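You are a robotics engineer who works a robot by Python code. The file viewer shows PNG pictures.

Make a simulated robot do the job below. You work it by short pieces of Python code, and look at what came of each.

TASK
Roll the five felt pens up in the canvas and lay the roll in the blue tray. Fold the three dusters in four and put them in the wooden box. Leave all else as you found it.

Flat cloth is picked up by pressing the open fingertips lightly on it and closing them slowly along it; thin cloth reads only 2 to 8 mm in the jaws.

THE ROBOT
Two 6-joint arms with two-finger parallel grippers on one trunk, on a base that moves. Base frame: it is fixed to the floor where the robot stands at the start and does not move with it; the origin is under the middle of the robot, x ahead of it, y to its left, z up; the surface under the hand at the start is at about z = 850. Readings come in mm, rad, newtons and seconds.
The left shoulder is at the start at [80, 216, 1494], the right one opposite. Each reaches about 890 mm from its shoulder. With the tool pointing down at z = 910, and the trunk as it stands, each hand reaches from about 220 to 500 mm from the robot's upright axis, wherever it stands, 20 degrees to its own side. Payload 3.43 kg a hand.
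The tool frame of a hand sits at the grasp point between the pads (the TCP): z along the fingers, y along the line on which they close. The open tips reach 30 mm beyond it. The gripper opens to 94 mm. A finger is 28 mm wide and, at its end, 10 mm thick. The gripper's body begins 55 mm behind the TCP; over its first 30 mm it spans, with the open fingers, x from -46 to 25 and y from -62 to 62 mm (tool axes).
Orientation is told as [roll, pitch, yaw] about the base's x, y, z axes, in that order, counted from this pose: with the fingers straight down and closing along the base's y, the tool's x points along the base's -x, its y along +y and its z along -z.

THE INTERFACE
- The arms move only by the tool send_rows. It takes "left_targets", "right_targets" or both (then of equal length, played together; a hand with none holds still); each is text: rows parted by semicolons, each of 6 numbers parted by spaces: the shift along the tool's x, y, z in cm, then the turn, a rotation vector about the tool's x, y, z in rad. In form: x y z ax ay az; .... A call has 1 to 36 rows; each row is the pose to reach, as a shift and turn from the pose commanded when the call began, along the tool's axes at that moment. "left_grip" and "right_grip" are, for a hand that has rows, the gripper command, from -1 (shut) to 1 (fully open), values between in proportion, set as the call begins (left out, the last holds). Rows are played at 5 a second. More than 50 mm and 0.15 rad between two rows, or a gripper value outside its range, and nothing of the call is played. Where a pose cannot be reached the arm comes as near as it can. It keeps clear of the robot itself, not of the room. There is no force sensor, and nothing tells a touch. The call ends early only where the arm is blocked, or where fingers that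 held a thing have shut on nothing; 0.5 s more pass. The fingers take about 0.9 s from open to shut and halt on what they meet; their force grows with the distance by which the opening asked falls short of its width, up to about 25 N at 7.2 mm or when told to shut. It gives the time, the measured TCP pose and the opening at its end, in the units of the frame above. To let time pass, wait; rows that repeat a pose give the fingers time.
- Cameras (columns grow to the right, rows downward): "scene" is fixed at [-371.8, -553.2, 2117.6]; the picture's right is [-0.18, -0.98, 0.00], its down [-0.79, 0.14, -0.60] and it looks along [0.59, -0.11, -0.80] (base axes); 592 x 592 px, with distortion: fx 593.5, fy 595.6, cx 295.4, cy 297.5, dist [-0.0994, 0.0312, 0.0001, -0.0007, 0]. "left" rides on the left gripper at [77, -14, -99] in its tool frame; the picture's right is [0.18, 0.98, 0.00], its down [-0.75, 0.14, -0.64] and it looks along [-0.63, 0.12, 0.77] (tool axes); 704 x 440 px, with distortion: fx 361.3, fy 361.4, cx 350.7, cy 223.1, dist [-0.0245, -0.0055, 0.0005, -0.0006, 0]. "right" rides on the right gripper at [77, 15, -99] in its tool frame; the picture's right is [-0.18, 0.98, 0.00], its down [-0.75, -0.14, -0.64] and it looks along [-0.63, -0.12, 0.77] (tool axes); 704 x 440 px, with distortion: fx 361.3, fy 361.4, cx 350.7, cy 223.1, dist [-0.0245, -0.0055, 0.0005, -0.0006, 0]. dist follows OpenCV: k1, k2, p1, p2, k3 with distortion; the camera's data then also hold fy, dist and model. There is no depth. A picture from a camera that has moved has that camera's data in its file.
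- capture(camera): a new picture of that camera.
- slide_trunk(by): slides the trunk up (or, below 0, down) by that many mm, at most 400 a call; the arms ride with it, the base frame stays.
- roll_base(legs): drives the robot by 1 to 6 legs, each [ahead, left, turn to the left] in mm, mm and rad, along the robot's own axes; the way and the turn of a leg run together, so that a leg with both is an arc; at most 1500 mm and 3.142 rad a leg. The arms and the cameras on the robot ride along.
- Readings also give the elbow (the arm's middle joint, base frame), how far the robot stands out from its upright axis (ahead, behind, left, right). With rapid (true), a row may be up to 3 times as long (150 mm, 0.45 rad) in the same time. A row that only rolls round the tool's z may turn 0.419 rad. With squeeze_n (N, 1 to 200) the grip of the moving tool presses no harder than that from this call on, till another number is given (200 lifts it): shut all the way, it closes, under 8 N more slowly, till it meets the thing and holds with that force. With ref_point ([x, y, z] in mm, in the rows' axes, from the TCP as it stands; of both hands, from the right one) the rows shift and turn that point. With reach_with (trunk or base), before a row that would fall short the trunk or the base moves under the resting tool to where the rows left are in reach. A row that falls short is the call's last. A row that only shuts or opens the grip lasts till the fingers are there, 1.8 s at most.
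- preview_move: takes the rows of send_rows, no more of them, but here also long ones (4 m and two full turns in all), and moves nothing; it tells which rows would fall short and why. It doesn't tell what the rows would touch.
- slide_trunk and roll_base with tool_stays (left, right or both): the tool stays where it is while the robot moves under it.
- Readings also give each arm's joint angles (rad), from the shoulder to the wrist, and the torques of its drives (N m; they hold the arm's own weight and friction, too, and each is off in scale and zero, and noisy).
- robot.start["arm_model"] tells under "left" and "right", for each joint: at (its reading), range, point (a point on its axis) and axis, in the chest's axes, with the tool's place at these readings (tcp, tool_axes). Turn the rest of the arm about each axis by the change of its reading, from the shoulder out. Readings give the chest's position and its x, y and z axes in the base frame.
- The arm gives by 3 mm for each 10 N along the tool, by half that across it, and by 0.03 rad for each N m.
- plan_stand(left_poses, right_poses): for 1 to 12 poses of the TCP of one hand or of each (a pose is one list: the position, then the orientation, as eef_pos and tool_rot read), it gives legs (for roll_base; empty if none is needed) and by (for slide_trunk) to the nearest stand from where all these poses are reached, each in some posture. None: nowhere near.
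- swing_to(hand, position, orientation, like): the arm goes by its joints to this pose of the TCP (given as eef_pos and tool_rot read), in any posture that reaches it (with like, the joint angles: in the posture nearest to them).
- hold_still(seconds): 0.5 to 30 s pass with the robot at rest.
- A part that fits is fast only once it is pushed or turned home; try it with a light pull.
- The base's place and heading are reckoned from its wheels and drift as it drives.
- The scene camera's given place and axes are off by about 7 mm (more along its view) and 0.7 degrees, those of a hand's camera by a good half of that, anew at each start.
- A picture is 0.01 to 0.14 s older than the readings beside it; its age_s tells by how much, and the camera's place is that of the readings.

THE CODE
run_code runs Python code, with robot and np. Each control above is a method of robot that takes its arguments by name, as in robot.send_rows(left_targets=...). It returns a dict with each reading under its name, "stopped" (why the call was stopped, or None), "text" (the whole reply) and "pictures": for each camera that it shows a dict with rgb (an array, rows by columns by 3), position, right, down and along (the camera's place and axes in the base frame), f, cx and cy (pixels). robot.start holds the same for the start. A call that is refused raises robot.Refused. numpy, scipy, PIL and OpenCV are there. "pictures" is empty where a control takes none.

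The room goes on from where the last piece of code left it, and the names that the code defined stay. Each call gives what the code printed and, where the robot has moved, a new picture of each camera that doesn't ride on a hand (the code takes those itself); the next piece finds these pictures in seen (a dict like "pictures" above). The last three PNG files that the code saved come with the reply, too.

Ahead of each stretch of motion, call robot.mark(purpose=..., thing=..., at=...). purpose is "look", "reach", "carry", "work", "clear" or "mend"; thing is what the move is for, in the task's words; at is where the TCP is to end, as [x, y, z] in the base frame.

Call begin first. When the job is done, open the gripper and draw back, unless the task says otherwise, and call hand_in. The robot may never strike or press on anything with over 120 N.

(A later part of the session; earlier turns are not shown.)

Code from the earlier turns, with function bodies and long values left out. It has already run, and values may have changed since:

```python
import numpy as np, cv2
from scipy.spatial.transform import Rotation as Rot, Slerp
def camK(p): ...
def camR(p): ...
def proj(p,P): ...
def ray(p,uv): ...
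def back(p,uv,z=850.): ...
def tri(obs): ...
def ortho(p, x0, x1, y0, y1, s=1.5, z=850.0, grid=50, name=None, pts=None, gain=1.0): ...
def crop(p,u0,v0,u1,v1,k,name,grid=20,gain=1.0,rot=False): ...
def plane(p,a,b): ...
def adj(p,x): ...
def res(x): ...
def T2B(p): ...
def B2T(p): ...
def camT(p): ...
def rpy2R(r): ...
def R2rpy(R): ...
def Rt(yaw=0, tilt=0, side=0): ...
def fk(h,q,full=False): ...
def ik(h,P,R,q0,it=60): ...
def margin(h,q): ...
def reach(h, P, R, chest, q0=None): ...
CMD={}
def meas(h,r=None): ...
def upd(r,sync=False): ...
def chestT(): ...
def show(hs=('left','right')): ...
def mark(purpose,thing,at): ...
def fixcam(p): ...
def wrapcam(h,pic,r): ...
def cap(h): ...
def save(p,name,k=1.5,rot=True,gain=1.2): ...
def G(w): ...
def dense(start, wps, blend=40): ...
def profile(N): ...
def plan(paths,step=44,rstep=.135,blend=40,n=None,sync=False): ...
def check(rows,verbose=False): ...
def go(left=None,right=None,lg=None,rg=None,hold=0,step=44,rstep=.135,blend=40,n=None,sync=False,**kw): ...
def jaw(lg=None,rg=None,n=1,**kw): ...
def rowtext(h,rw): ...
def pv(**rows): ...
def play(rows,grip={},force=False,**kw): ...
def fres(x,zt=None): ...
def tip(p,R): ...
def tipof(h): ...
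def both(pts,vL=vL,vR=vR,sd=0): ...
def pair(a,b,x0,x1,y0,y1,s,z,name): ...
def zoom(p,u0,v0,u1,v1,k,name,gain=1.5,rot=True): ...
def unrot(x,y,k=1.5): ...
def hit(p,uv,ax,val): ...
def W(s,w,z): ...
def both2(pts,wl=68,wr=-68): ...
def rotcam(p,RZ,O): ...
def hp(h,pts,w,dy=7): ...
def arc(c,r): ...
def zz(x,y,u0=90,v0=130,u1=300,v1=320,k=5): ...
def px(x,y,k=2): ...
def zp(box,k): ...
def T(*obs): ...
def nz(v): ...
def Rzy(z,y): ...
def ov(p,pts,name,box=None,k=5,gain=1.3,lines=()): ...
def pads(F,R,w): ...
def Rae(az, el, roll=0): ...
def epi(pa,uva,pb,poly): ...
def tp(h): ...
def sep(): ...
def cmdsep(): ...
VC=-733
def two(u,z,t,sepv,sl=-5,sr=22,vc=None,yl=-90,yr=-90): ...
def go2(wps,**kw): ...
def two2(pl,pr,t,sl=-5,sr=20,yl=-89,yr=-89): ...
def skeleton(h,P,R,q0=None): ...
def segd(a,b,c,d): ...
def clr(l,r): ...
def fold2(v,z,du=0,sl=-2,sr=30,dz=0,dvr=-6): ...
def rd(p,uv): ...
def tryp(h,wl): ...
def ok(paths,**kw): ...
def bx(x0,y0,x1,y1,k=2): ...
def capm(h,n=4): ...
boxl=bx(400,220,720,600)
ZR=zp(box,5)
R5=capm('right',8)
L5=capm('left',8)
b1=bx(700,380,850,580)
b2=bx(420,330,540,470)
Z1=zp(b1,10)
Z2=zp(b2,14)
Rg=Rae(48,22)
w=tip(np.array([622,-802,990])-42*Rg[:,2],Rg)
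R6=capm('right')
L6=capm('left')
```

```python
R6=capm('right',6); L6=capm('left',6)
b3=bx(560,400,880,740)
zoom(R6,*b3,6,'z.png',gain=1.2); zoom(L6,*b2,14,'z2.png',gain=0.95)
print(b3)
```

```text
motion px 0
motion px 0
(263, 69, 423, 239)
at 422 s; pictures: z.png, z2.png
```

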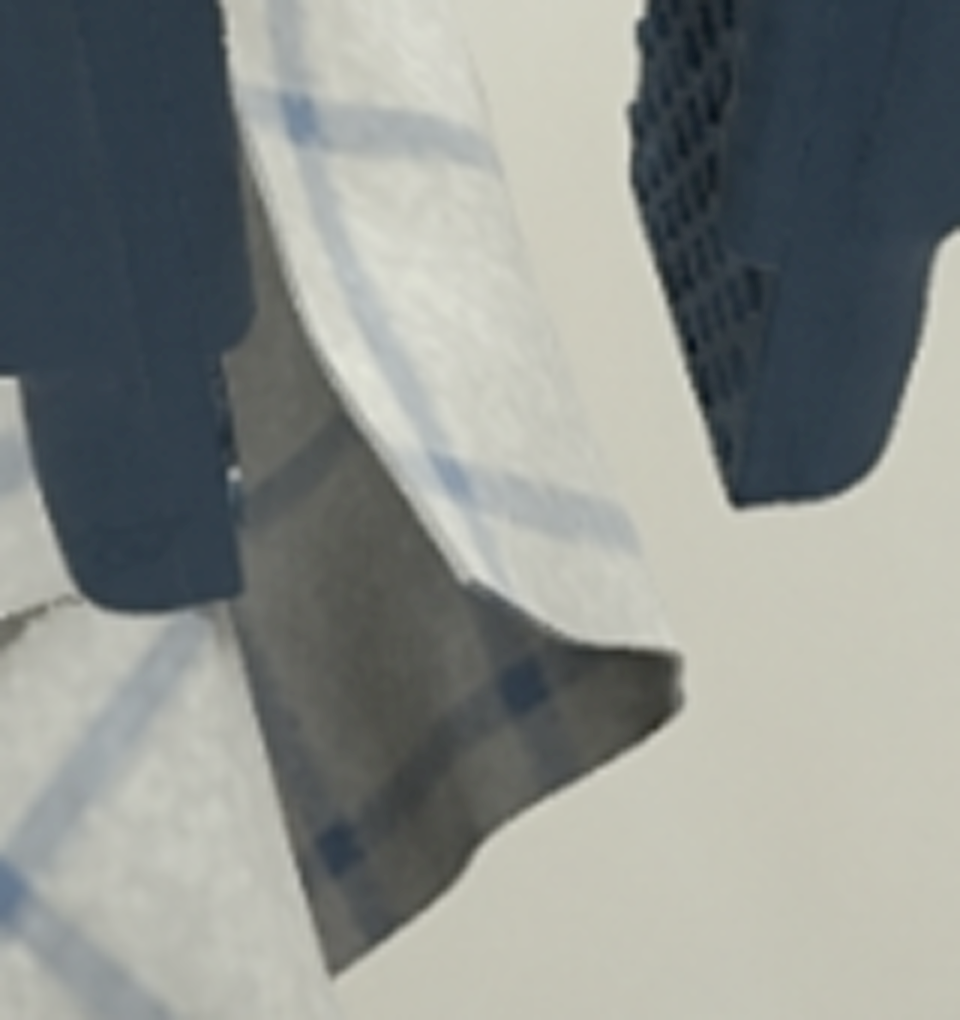

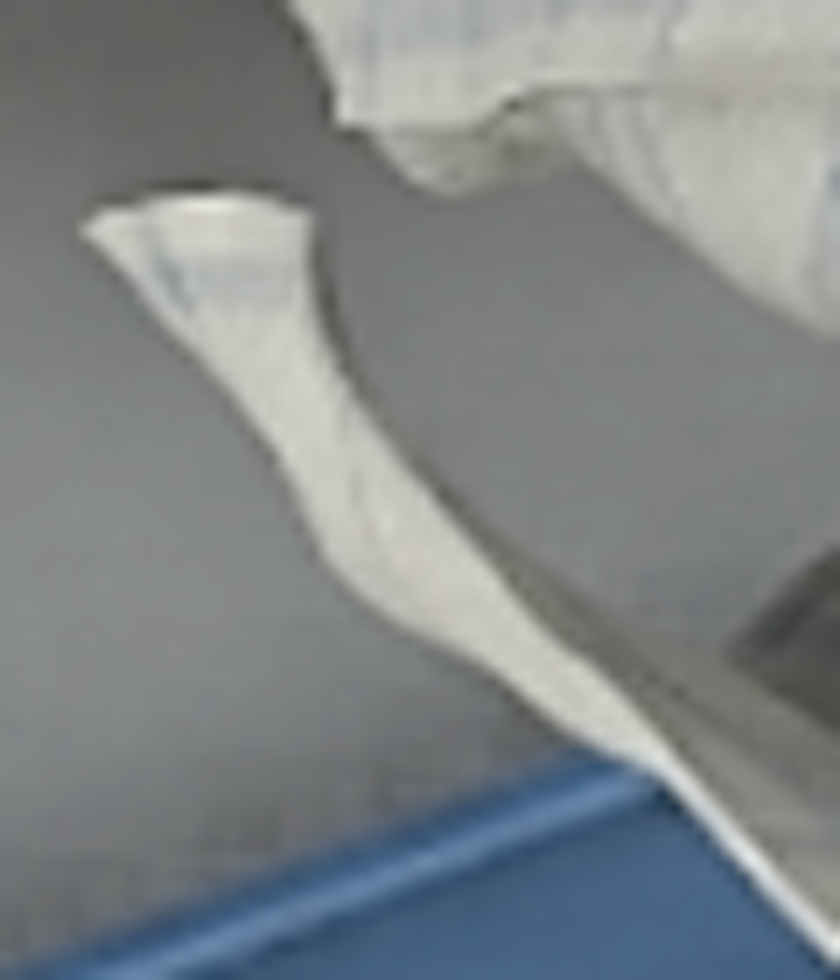

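```python
Z3=zp(b3,6)
print('corner RR',T((R6,Z3(465,582)),(R5,Z1(430,560))))
for q in [(230,195),(305,215),(150,205),(85,228)]:
    print('corner RL',q,T((R6,Z3(465,582)),(L6,Z2(*q))))
print('x9 RR',T((R6,Z3(452,475)),(R5,Z1(385,435))),'RL',T((R6,Z3(452,475)),(L6,Z2(172,280))))
print('x8 RR',T((R6,Z3(298,117)),(R5,Z1(175,5))))
print('s2 RR',T((R6,Z3(523,686)),(R5,Z1(315,760))), T((R6,Z3(340,848)),(R5,Z1(315,760))))
print('bend',T((R6,Z3(680,655)),(L6,Z2(85,228))))
print('ER corner',T((R5,ZR(597,615)),(L6,Z2(340,125))))
print('bulge',T((R6,px(566,699)),(R5,ZR(461,828))))
```

```text
corner RR (array([ 626.3, -801.4,  994.6]), array([0.1, 0.1]))
corner RL (230, 195) (array([ 625. , -796.9,  994.5]), array([4.2, 4.2]))
corner RL (305, 215) (array([ 628.9, -792.3,  994.9]), array([5., 5.]))
corner RL (150, 205) (array([ 622.6, -801.8,  994.2]), array([2.2, 2.2]))
corner RL (85, 228) (array([ 621.4, -805.7,  994.2]), array([0.1, 0.1]))
x9 RR (array([ 632. , -796.8, 1004.8]), array([0.1, 0.1])) RL (array([ 626.6, -800.8, 1003.8]), array([0.7, 0.7]))
x8 RR (array([ 628.6, -788.4, 1040.4]), array([0.7, 0.7]))
s2 RR (array([ 679.9, -758.6,  987.6]), array([0.2, 0.2])) (array([ 604. , -803.3,  978.4]), array([2.7, 2.7]))
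bend (array([ 627.2, -812. ,  984.6]), array([7.6, 7.6]))
ER corner (array([ 619.3, -785.5, 1003.2]), array([2.2, 2.2]))
bulge (array([ 594. , -777.5,  976.6]), array([0.1, 0.1]))
at 422 s; pictures: none, as the robot has not moved
```

```python
Cn=np.array([621.8,-805.3,994.2])
print('edge',T((R6,Z3(335,385)),(L6,Z2(235,195))),T((R6,Z3(335,385)),(L6,Z2(200,193))),T((R6,Z3(335,385)),(L6,Z2(270,203))))
print('low',T((R6,Z3(565,638)),(L6,Z2(200,370))),T((R6,Z3(565,638)),(L6,Z2(250,430))),T((R6,Z3(680,655)),(L6,Z2(335,565))),T((R6,Z3(680,655)),(L6,Z2(290,490))))
for roll in (15,-15):
    Rg=Rae(34,22,roll); print(roll,Rg[:,1].round(2))
```

```text
edge (array([ 620.5, -794.1, 1013.3]), array([1., 1.])) (array([ 619.2, -796.2, 1012.9]), array([0.5, 0.5])) (array([ 622.1, -792. , 1013.7]), array([1.4, 1.4]))
low (array([ 636.7, -801.5,  988.9]), array([0.6, 0.6])) (array([ 642.1, -798.5,  989.4]), array([0.5, 0.5])) (array([ 657.2, -797.2,  986.2]), array([1.2, 1.2])) (array([ 650.9, -799.9,  985.8]), array([2.9, 2.9]))
15 [-0.46  0.86  0.24]
-15 [-0.62  0.75 -0.24]
at 422 s; pictures: none, as the robot has not moved
```

```python
Rg=Rae(30,22,-17)
keys={'corner':Cn,'x9':[626.6,-800.8,1003.8],'edge20':[619.5,-795.5,1013],'x8':[628.6,-788.4,1040.4],'low15':[636.7,-801.5,988.9],'low36':[657,-797,986],'ERc':[619.3,-785.5,1003.2],'bulge':[594,-777.5,976.6]}
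F=Cn+Rg@np.array([-9.5,-1.0,18.0])
print(F.round(1))
for k,v in keys.items(): print(k,(Rg.T@(np.array(v)-F)).round(1))
P=pads(F,Rg,18)
print(np.array(P).shape)
P=np.array(P).reshape(-1,3)
ov(R6,P,'z.png',b3,5,1.2,lines=[[0,1,2,3],[4,5,6,7]])
ov(L6,P,'z2.png',b2,14,1.0,lines=[[0,1,2,3],[4,5,6,7]])
```

```text
[ 638.4 -793.6  996.2]
corner [  9.5   1.  -18. ]
x9 [ -1.7  -0.9 -15.7]
edge20 [-11.    4.8 -22.3]
x8 [-39.9  -2.3 -22. ]
low15 [10.1 -3.2 -2.3]
low36 [  7.4 -10.5  17.2]
ERc [ -6.6  15.3 -14.2]
bulge [ 17.6  43.2 -20.8]
(2, 4, 3)
Traceback (most recent call last):
  File "code191", line 9, in <module>
    ov(R6,P,'z.png',b3,5,1.2,lines=[[0,1,2,3],[4,5,6,7]])
    ~~^^^^^^^^^^^^^^^^^^^^^^^^^^^^^^^^^^^^^^^^^^^^^^^^^^^
  File "code99", line 8, in ov
    for l in lines: D.line(f(l),fill=(255,255,0),width=1)
                           ~^^^
  File "code99", line 5, in <lambda>
    f=lambda P:[((u1-uv[0]-.5)*k-.5,(v1-uv[1]-.5)*k-.5) for uv in np.atleast_2d(proj(p,np.array(P,float)))]
                                                                                ~~~~^^^^^^^^^^^^^^^^^^^^^
ValueError: cannot reshape array of size 4 into shape (3)
at 422 s; pictures: z.png
```

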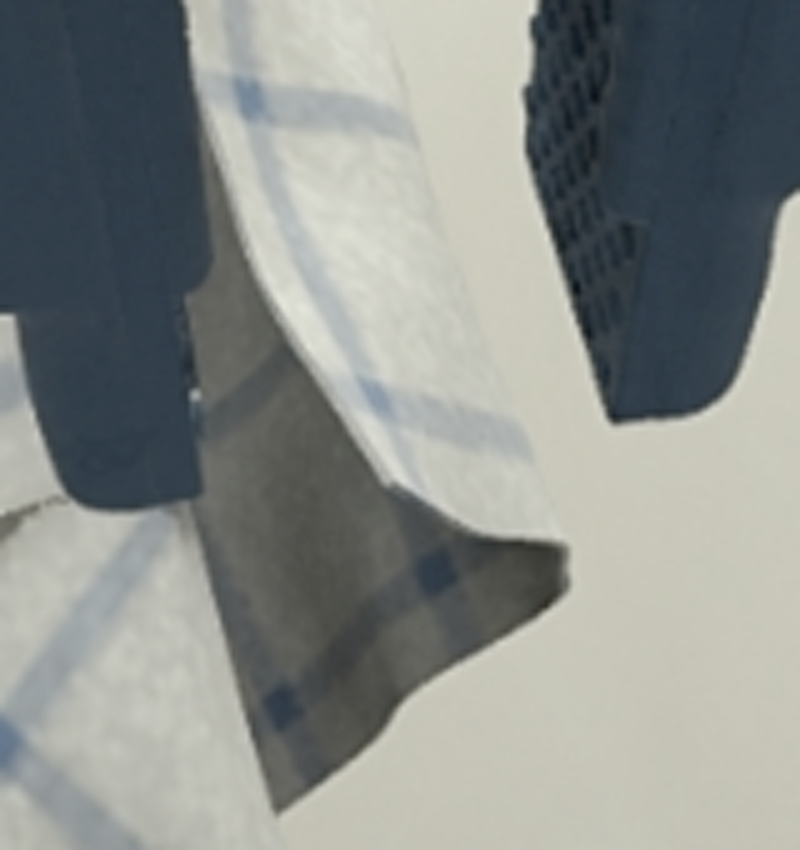

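```python
Rg=Rae(27,22,-20)
F=Cn+Rg@np.array([-9.5,-0.5,18.0])
for k,v in keys.items(): print(k,(Rg.T@(np.array(v)-F)).round(1))
wl=[tip(F-40*Rg[:,2],Rg),tip(F,Rg)]
print(ok({'right':wl}))
mark('reach','white duster, second corner',wl[-1][0])
try:
    r=go(right=wl,rg=19,step=14,rstep=0.12,blend=8)
except Exception as e: print('ERR',e)
show()
R7=cap('right'); L7=cap('left')
b4=bx(540,300,900,760)
zoom(R7,*b4,4,'z.png',gain=1.3); zoom(L7,*bx(300,200,640,520),6,'z2.png',gain=1.1)
```

```text
corner [  9.5   0.5 -18. ]
x9 [ -1.7  -1.6 -15.7]
edge20 [-11.1   3.4 -22.8]
x8 [-39.7  -4.7 -22.6]
low15 [10.  -2.9 -2.1]
low36 [ 7.2 -9.5 17.6]
ERc [ -7.1  14.4 -15.1]
bulge [ 16.3  42.8 -22.7]
(True, 'every row is in reach')
left at [ 604.8 -754.8 1322. ] err [-0.3  0.2  0.2] [ 0.002 -0.002 -0.004] w 2.1 q [-0.75  0.38  0.    2.29 -0.62 -1.79  2.83]
right at [ 613.8 -806.1 1007.4] err [0.2 0.3 0.3] [-0.     0.005  0.   ] w 18.4 q [-0.21 -0.23  0.    1.77  0.59 -0.44 -1.  ]
t 423.9 stopped None chest [ 101.7 -734.1 1493.4]
at 425 s; pictures: scene, z.png, z2.png
```

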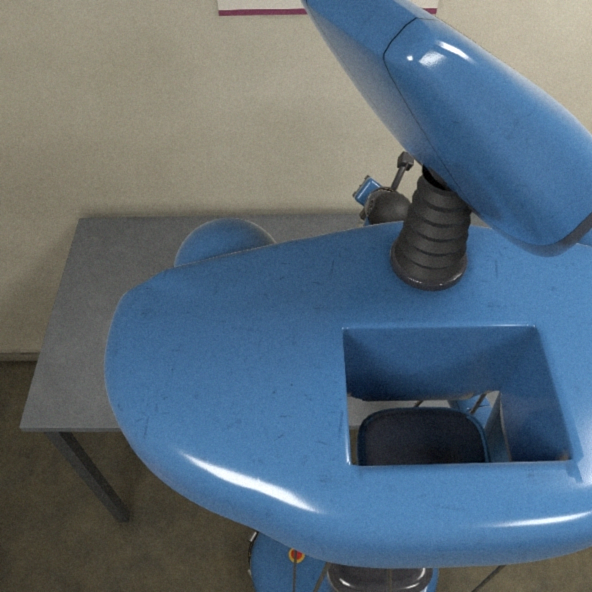

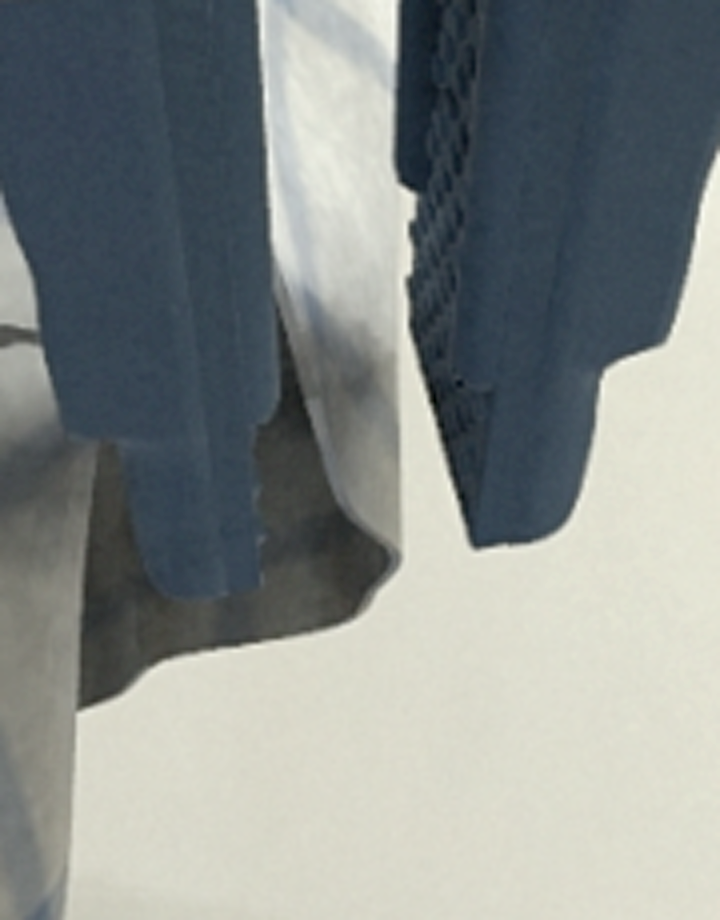

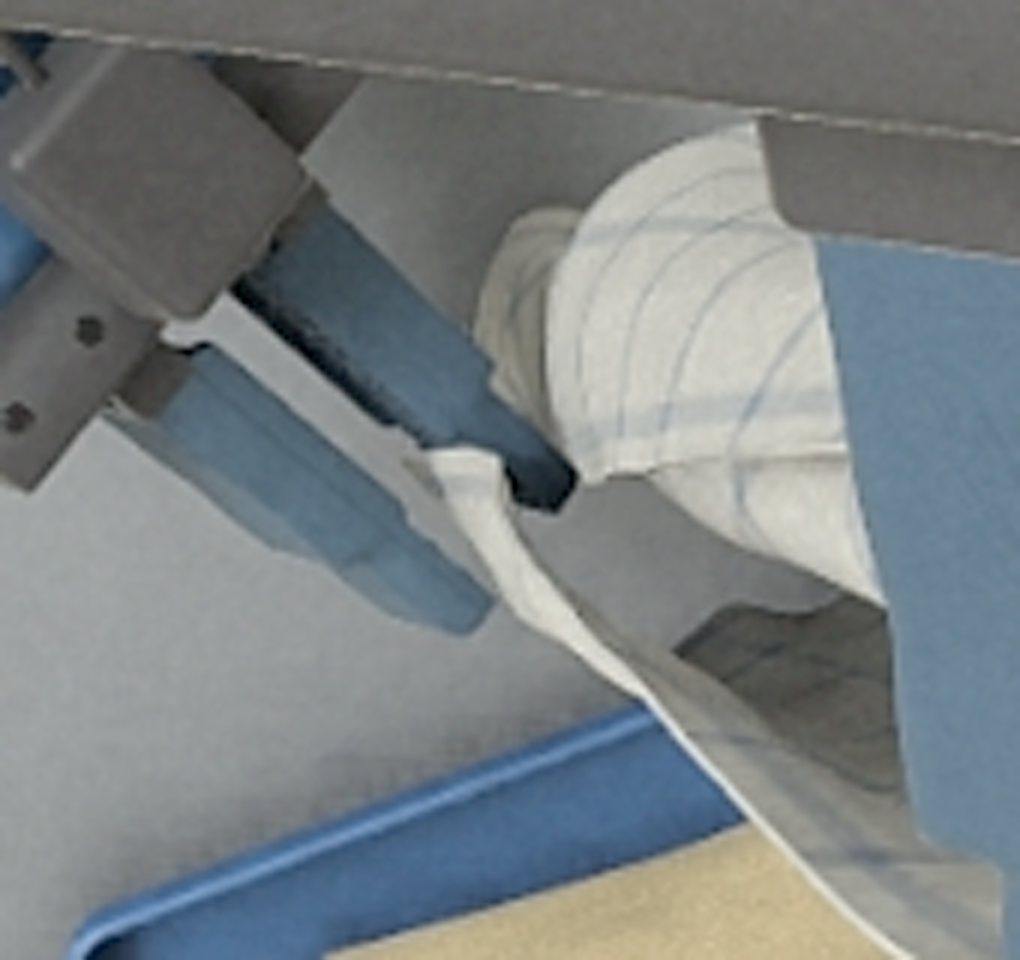

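```python
try:
    r=jaw(rg=0,squeeze_n=25)
except Exception as e: print('ERR',e)
show()
R7=cap('right'); L7=cap('left')
zoom(R7,*b4,4,'z.png',gain=1.3); zoom(L7,*bx(300,200,640,520),6,'z2.png',gain=1.1)
```

```text
left at [ 604.8 -754.8 1322. ] err [-0.3  0.2  0.2] [ 0.002 -0.002 -0.004] w 2.1 q [-0.75  0.38  0.    2.29 -0.62 -1.79  2.83]
right at [ 614.1 -806.2 1007.1] err [ 0.4  0.1 -0. ] [-0.002  0.007  0.002] w 1.9 q [-0.21 -0.23  0.    1.77  0.6  -0.44 -1.  ]
t 425.4 stopped None chest [ 101.7 -734.1 1493.4]
at 427 s; pictures: scene, z.png, z2.png
```

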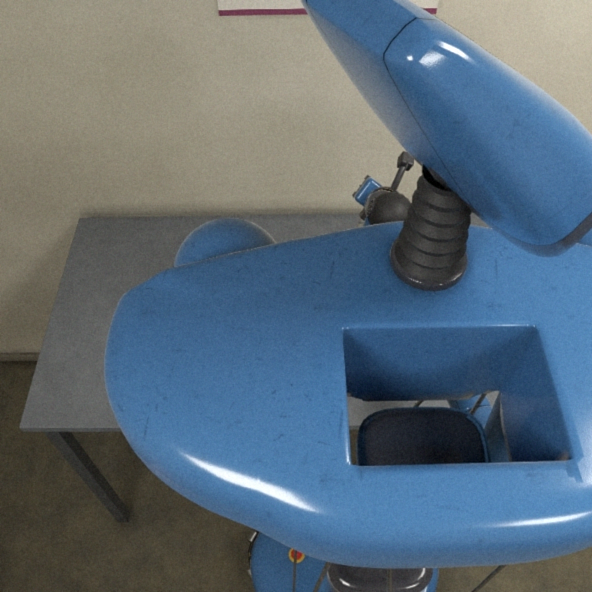

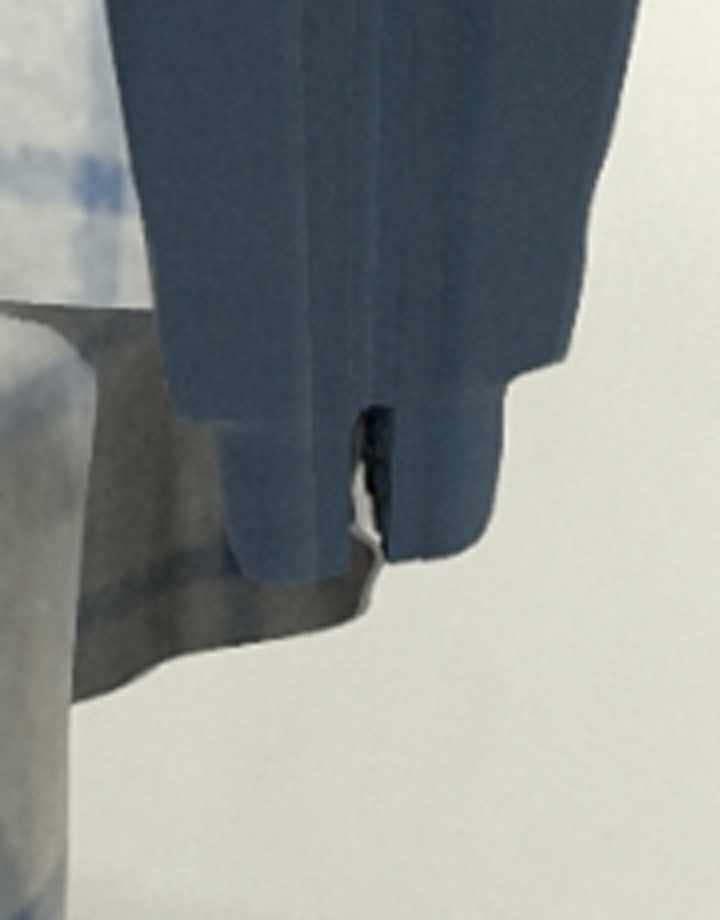

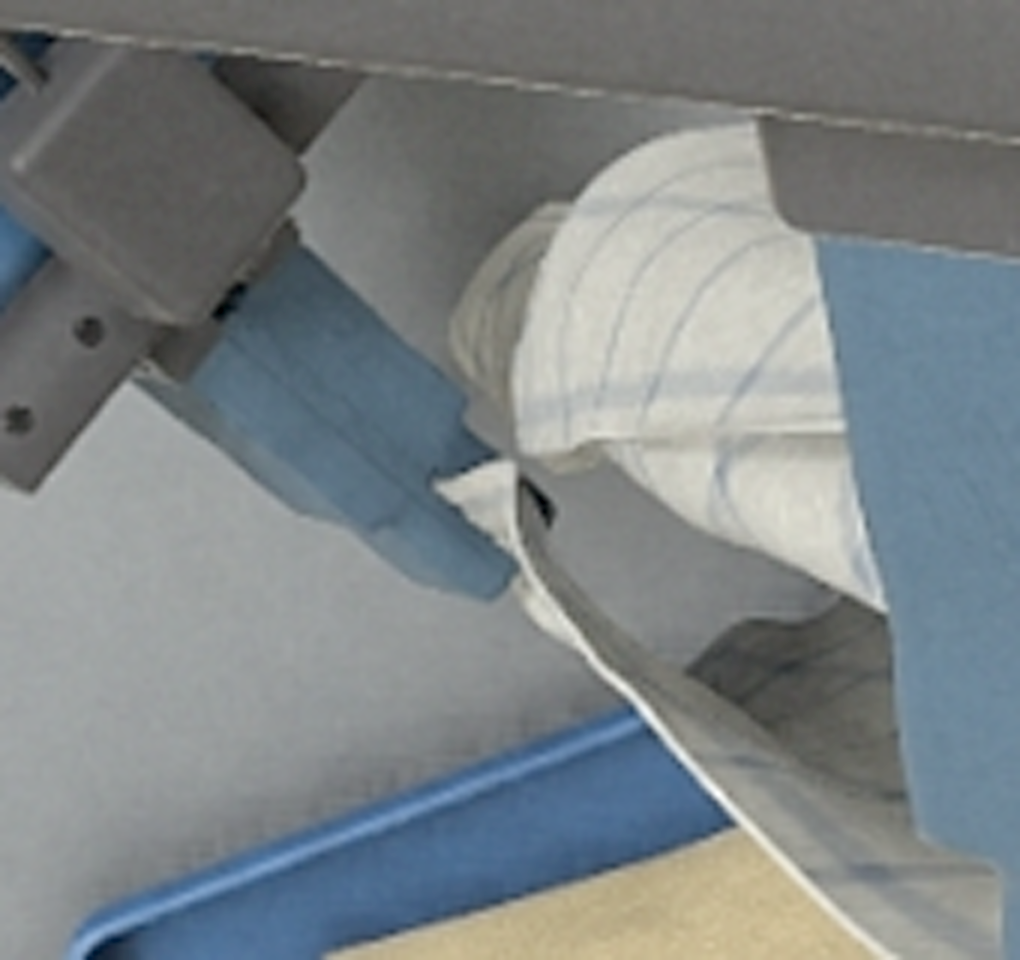

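```python
from scipy.spatial.transform import Slerp
def Rs(yaw,tilt,side):
    return Rot.from_euler('y',-tilt,degrees=True).as_matrix()@Rot.from_euler('x',side,degrees=True).as_matrix()@Rt(yaw,0,0)
print(Rs(90,45,0).round(2),Rt(90,45,0).round(2),Rs(90,0,-65).round(2),Rt(90,0,-65).round(2),sep='\n') if False else None
print(np.abs(Rs(90,45,0)-Rt(90,45,0)).max(),np.abs(Rs(90,0,-65)-Rt(90,0,-65)).max())
OL=np.array([12.,0,0]); OR=np.array([-14.,0,-22.])
def exL(p,R): return tip(np.array(p,float)-R@OL,R)
def exR(p,R): return tip(np.array(p,float)-R@OR,R)
def exits():
    return tp('left')+CMD['left'][1]@OL, tp('right')+CMD['right'][1]@OR
def e2(u,z,t,sl,sr=3,s=292,vc=None,du=0,dz=0):
    vc=VC if vc is None else vc
    return exL([u+du,vc+s/2,z+dz],Rs(90,t,sl)),exR([u,vc-s/2,z],Rs(90,t,sr))
a0,b0=exits(); print(a0.round(),b0.round(),np.linalg.norm(a0-b0))
def sl_(Ra,Rb,f): return Slerp([0,1],Rot.from_matrix([Ra,Rb]))(f).as_matrix()
RL0=CMD['left'][1]; RR0=CMD['right'][1]; RL1=Rs(90,40,-62); RR1=Rs(90,42,3)
a1=np.array([640,VC+146,1218.]); b1_=np.array([640,VC-146,1218.])
d0=nz(b0-a0); d1=nz(b1_-a1); ang=np.arccos(d0@d1)
wl=[];wr=[]
for f in np.linspace(0,1,7)[1:]:
    d=(np.sin((1-f)*ang)*d0+np.sin(f*ang)*d1)/np.sin(ang)
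    s=298-6*f-22*np.sin(np.pi*f)
    a=a0+(a1-a0)*f+np.array([0,0,22])*np.sin(np.pi*f)
    b=a+d*s
    wl.append(exL(a,sl_(RL0,RL1,f))); wr.append(exR(b,sl_(RR0,RR1,f)))
    print(a.round(),b.round())
rows=plan({'left':wl,'right':wr},step=36,rstep=0.12,sync=True)
print(check(rows,True)); print(pv(**rows))
print([round(float(np.linalg.norm((l[0]+l[1]@(OL+[0,0,30]))-(r_[0]+r_[1]@(OR+[0,0,30]))))) for l,r_ in zip(rows['left'],rows['right'])])
print(clr(wl[-1],wr[-1]))
```

```text
0.0 0.0
[ 635. -762. 1313.] [ 622. -796. 1016.] 298.9846497887938
[ 636. -733. 1308.] [ 625. -833. 1041.]
[ 637. -704. 1300.] [ 627. -860. 1072.]
[ 638. -675. 1288.] [ 630. -878. 1106.]
[ 638. -645. 1269.] [ 633. -889. 1141.]
[ 639. -616. 1245.] [ 636. -890. 1177.]
[ 640. -587. 1218.] [ 640. -879. 1218.]
left 13 rows; margin 0.1 jump 0.21 end [ 0.35  0.27  0.    1.87  1.27 -1.78  1.34]
right 13 rows; margin 0.24 jump 0.13 end [-0.14  0.17  0.    2.33 -0.04 -1.77 -1.47]
True
every row is in reach
[294, 286, 281, 277, 274, 272, 272, 273, 275, 279, 283, 288, 292]
{'el': 0.0, 'er': 0.0, 'ml': 0.22, 'mr': 0.24, 'ff': 458, 'fh': 497, 'hf': 438, 'hh': 391, 'q7': (np.float64(1.34), np.float64(-1.47))}
at 427 s; pictures: scene
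```

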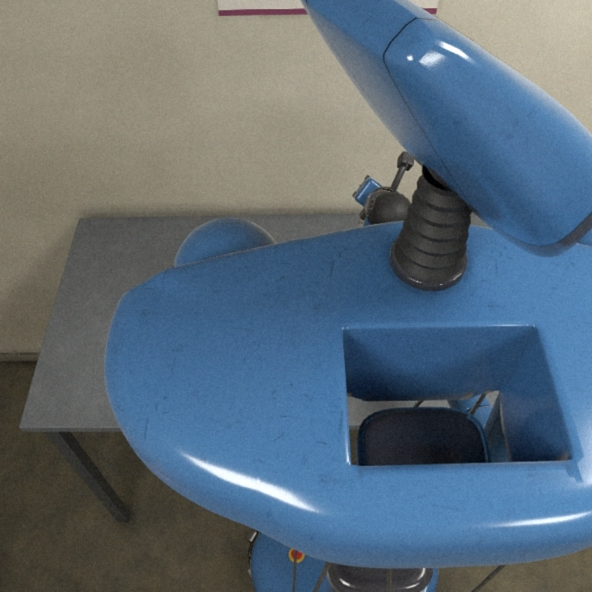

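```python
mark('work','white duster, spread it by two corners',wr[-1][0])
try:
    r=play(rows,{})
    r=robot.hold_still(seconds=0.6); upd(r)
except Exception as e: print('ERR',e)
show()
R_=cap('right'); L=cap('left'); save(R_,'r.png',2); save(L,'l.png',2)
```

```text
left at [ 637.2 -555.2 1221.7] err [-0.6 -0.3  1. ] [0.001 0.002 0.   ] w 2.1 q [ 0.35  0.27  0.    1.87  1.27 -1.78  1.35]
right at [ 635.9 -893.1 1223.3] err [ 0.7  0.3 -0.1] [ 0.005  0.008 -0.006] w 1.9 q [-0.14  0.18  0.    2.32 -0.04 -1.78 -1.47]
t 430.6 stopped None chest [ 101.7 -734.1 1493.4]
at 432 s; pictures: scene, r.png, l.png
```

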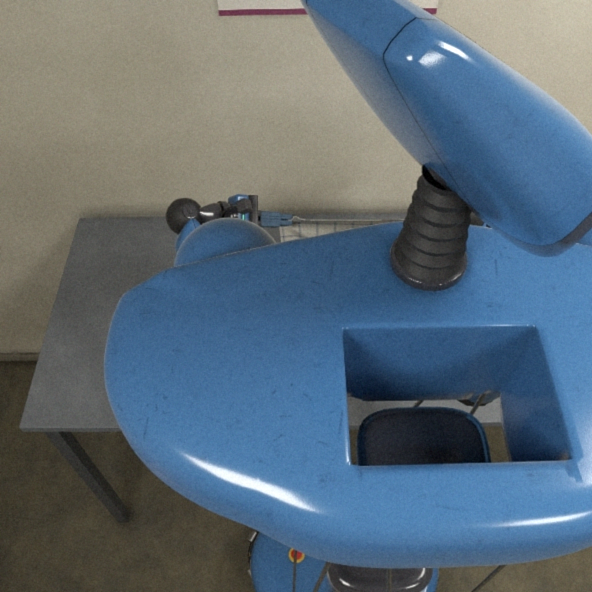

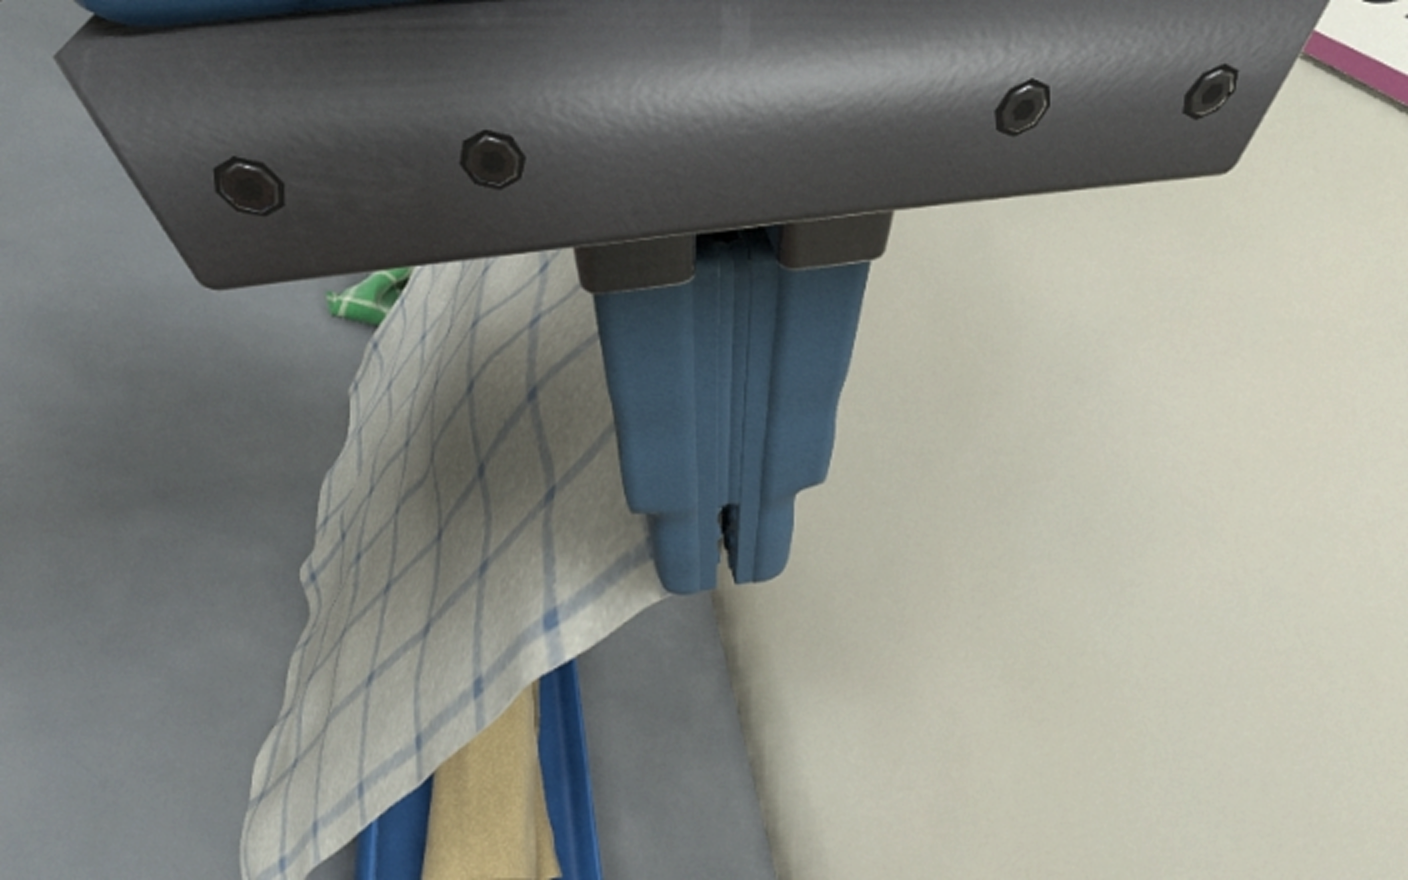

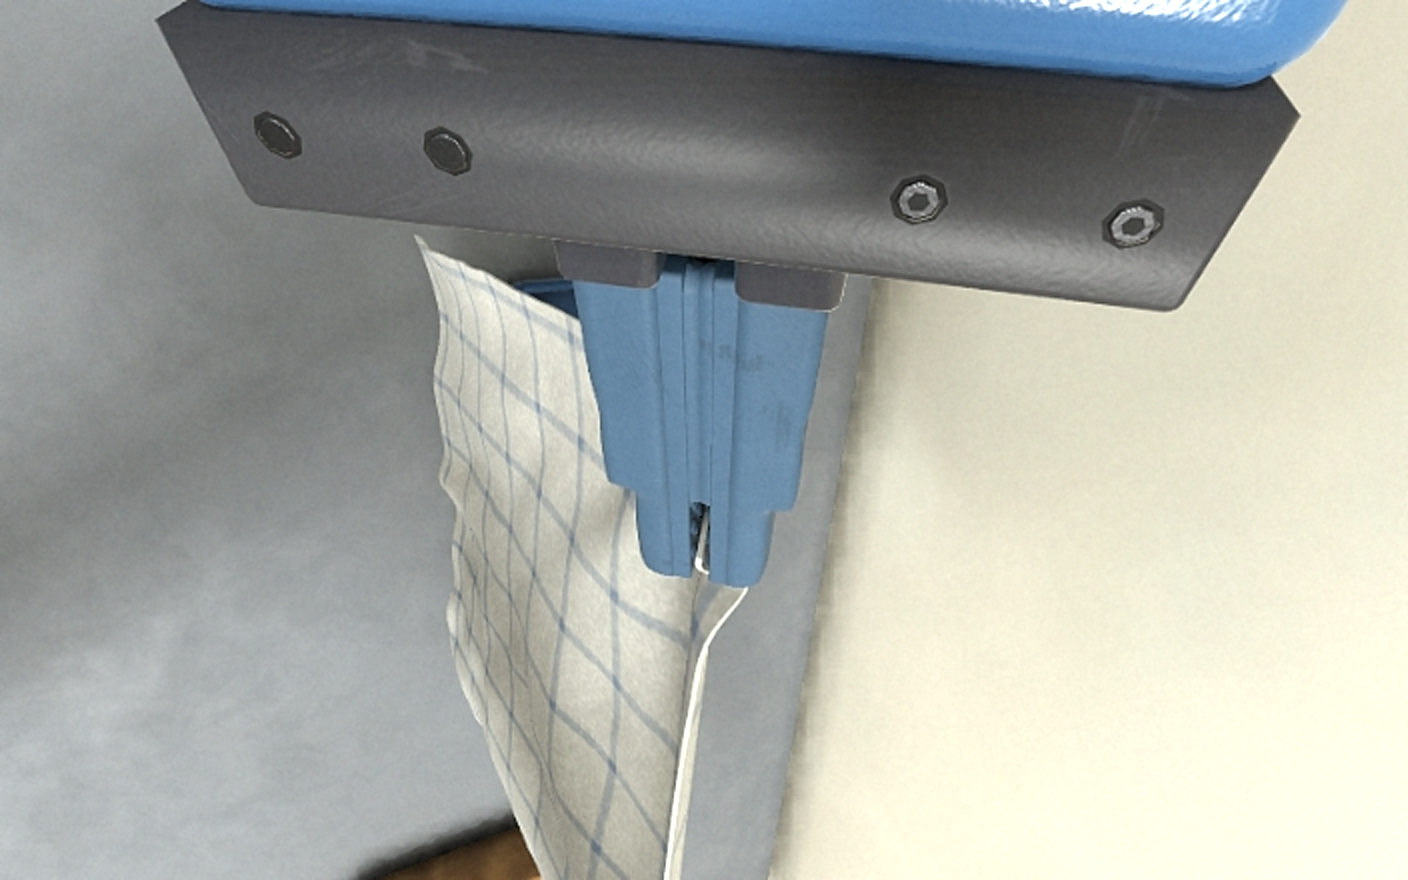

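```python
R_=capm('right',2); L=capm('left',2); save(R_,'r.png',2); save(L,'l.png',2)
print(T((R_,px(303,570)),(L,px(441,480))))
wps=[e2(645,1196,42,-64,3,299),e2(603,1153,38,-66,3,300),e2(514,1067,28,-70,3,300),e2(407,967,16,-70,3,300)]
rows=plan({'left':[w[0] for w in wps],'right':[w[1] for w in wps]},step=30,sync=True)
print(check(rows,True),pv(**rows))
print(clr(*wps[-1]))
```

```text
motion px 74430
motion px 0
(array([ 653. , -719.7,  897.7]), array([3., 3.]))
left 13 rows; margin 0.0 jump 0.09 end [ 0.65 -0.22  0.    1.59  1.09 -2.01  0.87]
right 13 rows; margin 0.22 jump 0.07 end [-0.24 -0.52  0.    2.24 -0.02 -1.43 -1.34]
True every row is in reach
{'el': 1.6, 'er': 0.0, 'ml': 0.0, 'mr': 0.33, 'ff': 403, 'fh': 417, 'hf': 453, 'hh': 404, 'q7': (np.float64(0.87), np.float64(-1.33))}
at 432 s; pictures: scene, r.png, l.png
```

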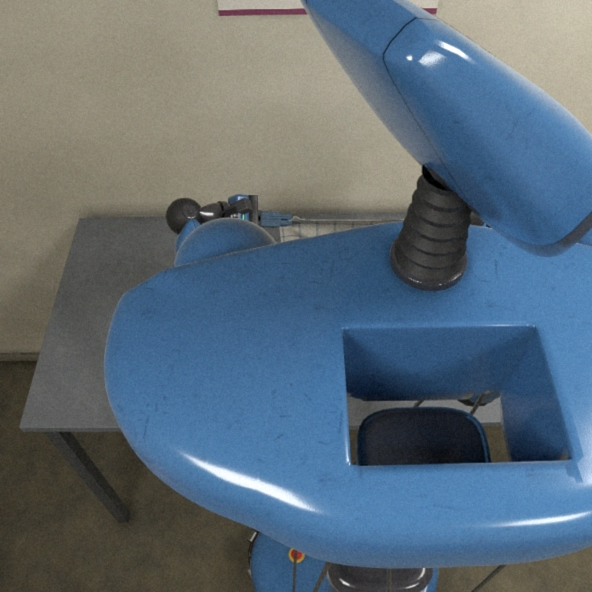

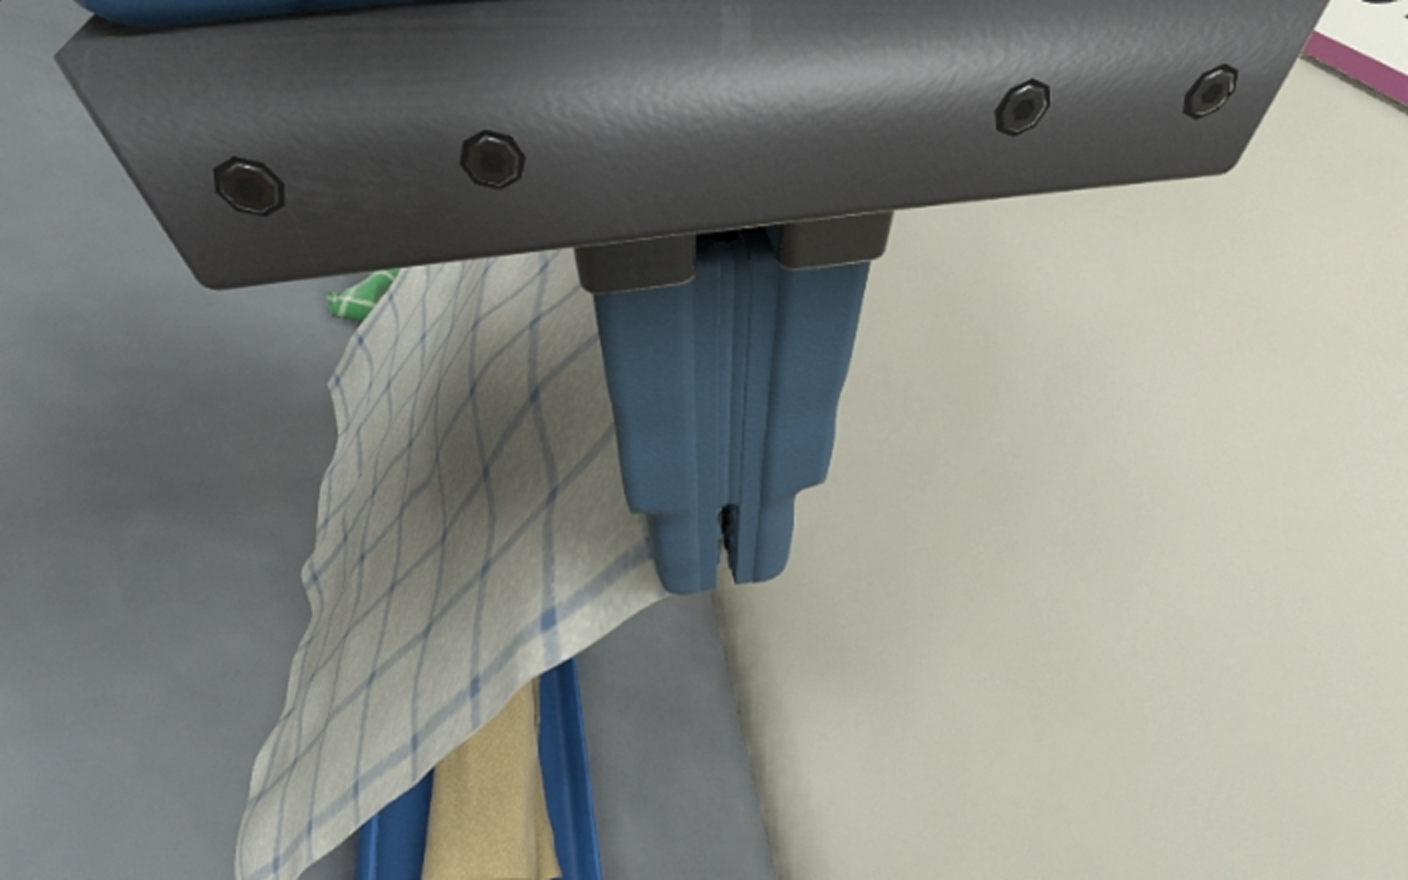

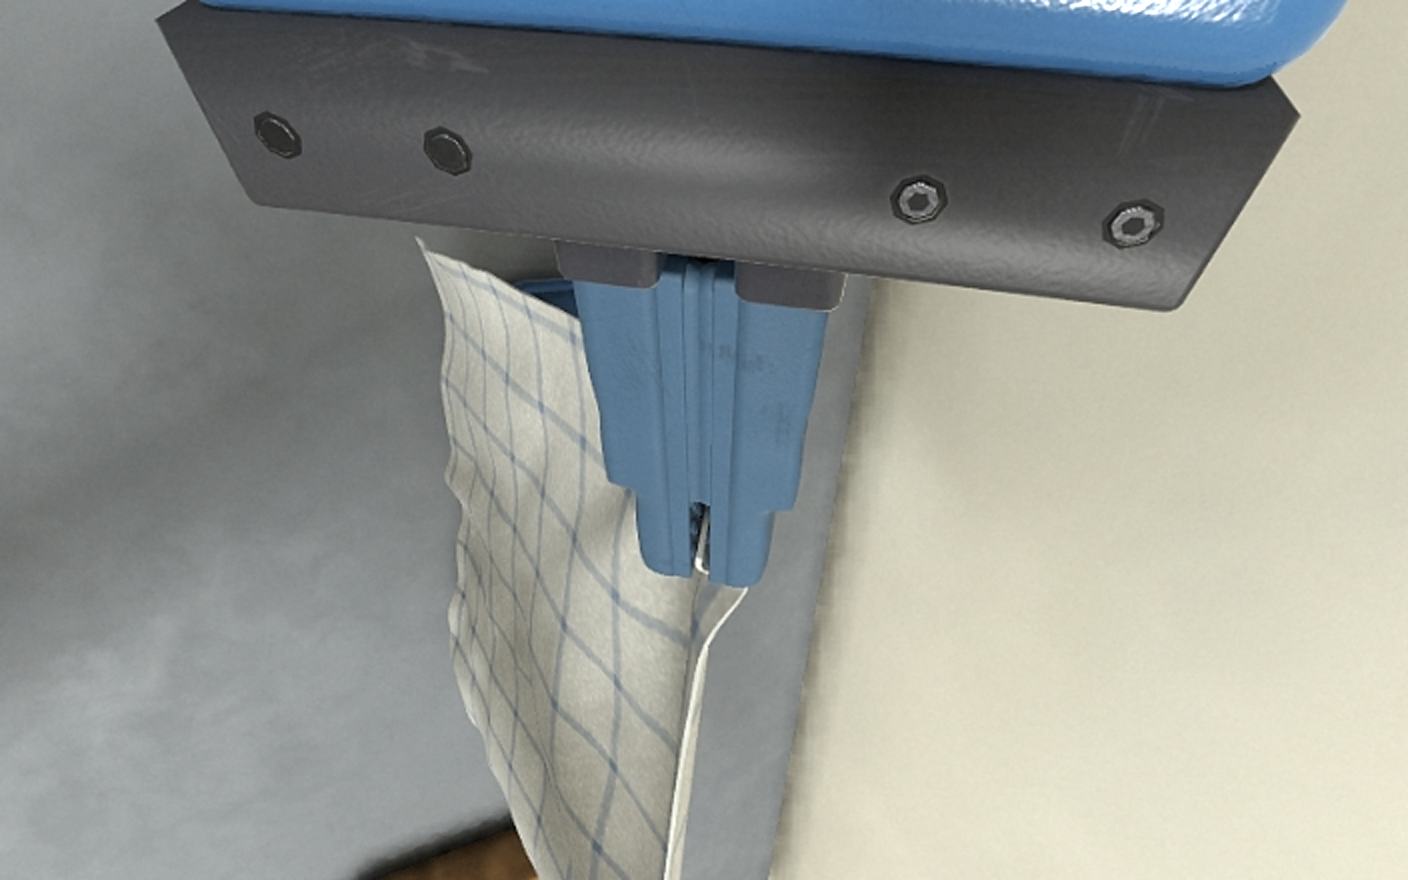

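```python
wps=[e2(643,1194,42,-63,3,299),e2(601,1151,38,-63,3,300),e2(513,1065,28,-62,3,300),e2(409,967,16,-60,3,300)]
rows=plan({'left':[w[0] for w in wps],'right':[w[1] for w in wps]},step=30,sync=True)
print(check(rows,True),pv(**rows))
mark('work','white duster, lay it flat',wps[-1][1][0])
try:
    r=play(rows,{})
except Exception as e: print('ERR',e)
show()
R_=cap('right'); L=cap('left'); save(R_,'r.png',2); save(L,'l.png',2)
```

```text
left 13 rows; margin 0.08 jump 0.08 end [ 0.62 -0.29  0.    1.77  0.99 -1.93  0.93]
right 13 rows; margin 0.22 jump 0.07 end [-0.24 -0.52  0.    2.24 -0.01 -1.44 -1.34]
True left hand would fall short: row 13 (row 13: the arm would meet the robot's body; short by 7.0 mm and 0.017 rad; the last pose is in reach with the trunk moved by -550.0 mm; with reach_with the robot looks for a place from which the rows are in reach)
ERR left hand would fall short: row 13 (row 13: the arm would meet the robot's body; short by 7.0 mm and 0.017 rad; the last pose is in reach with the trunk moved by -550.0 mm; with reach_with the robot looks for a place from which the rows are in reach)
left at [ 637.2 -555.2 1221.7] err [-0.6 -0.3  1. ] [0.001 0.002 0.   ] w 2.1 q [ 0.35  0.27  0.    1.87  1.27 -1.78  1.35]
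right at [ 635.9 -893.1 1223.3] err [ 0.7  0.3 -0.1] [ 0.005  0.008 -0.006] w 1.9 q [-0.14  0.18  0.    2.32 -0.04 -1.78 -1.47]
t 430.6 stopped None chest [ 101.7 -734.1 1493.4]
at 432 s; pictures: scene, r.png, l.png
```

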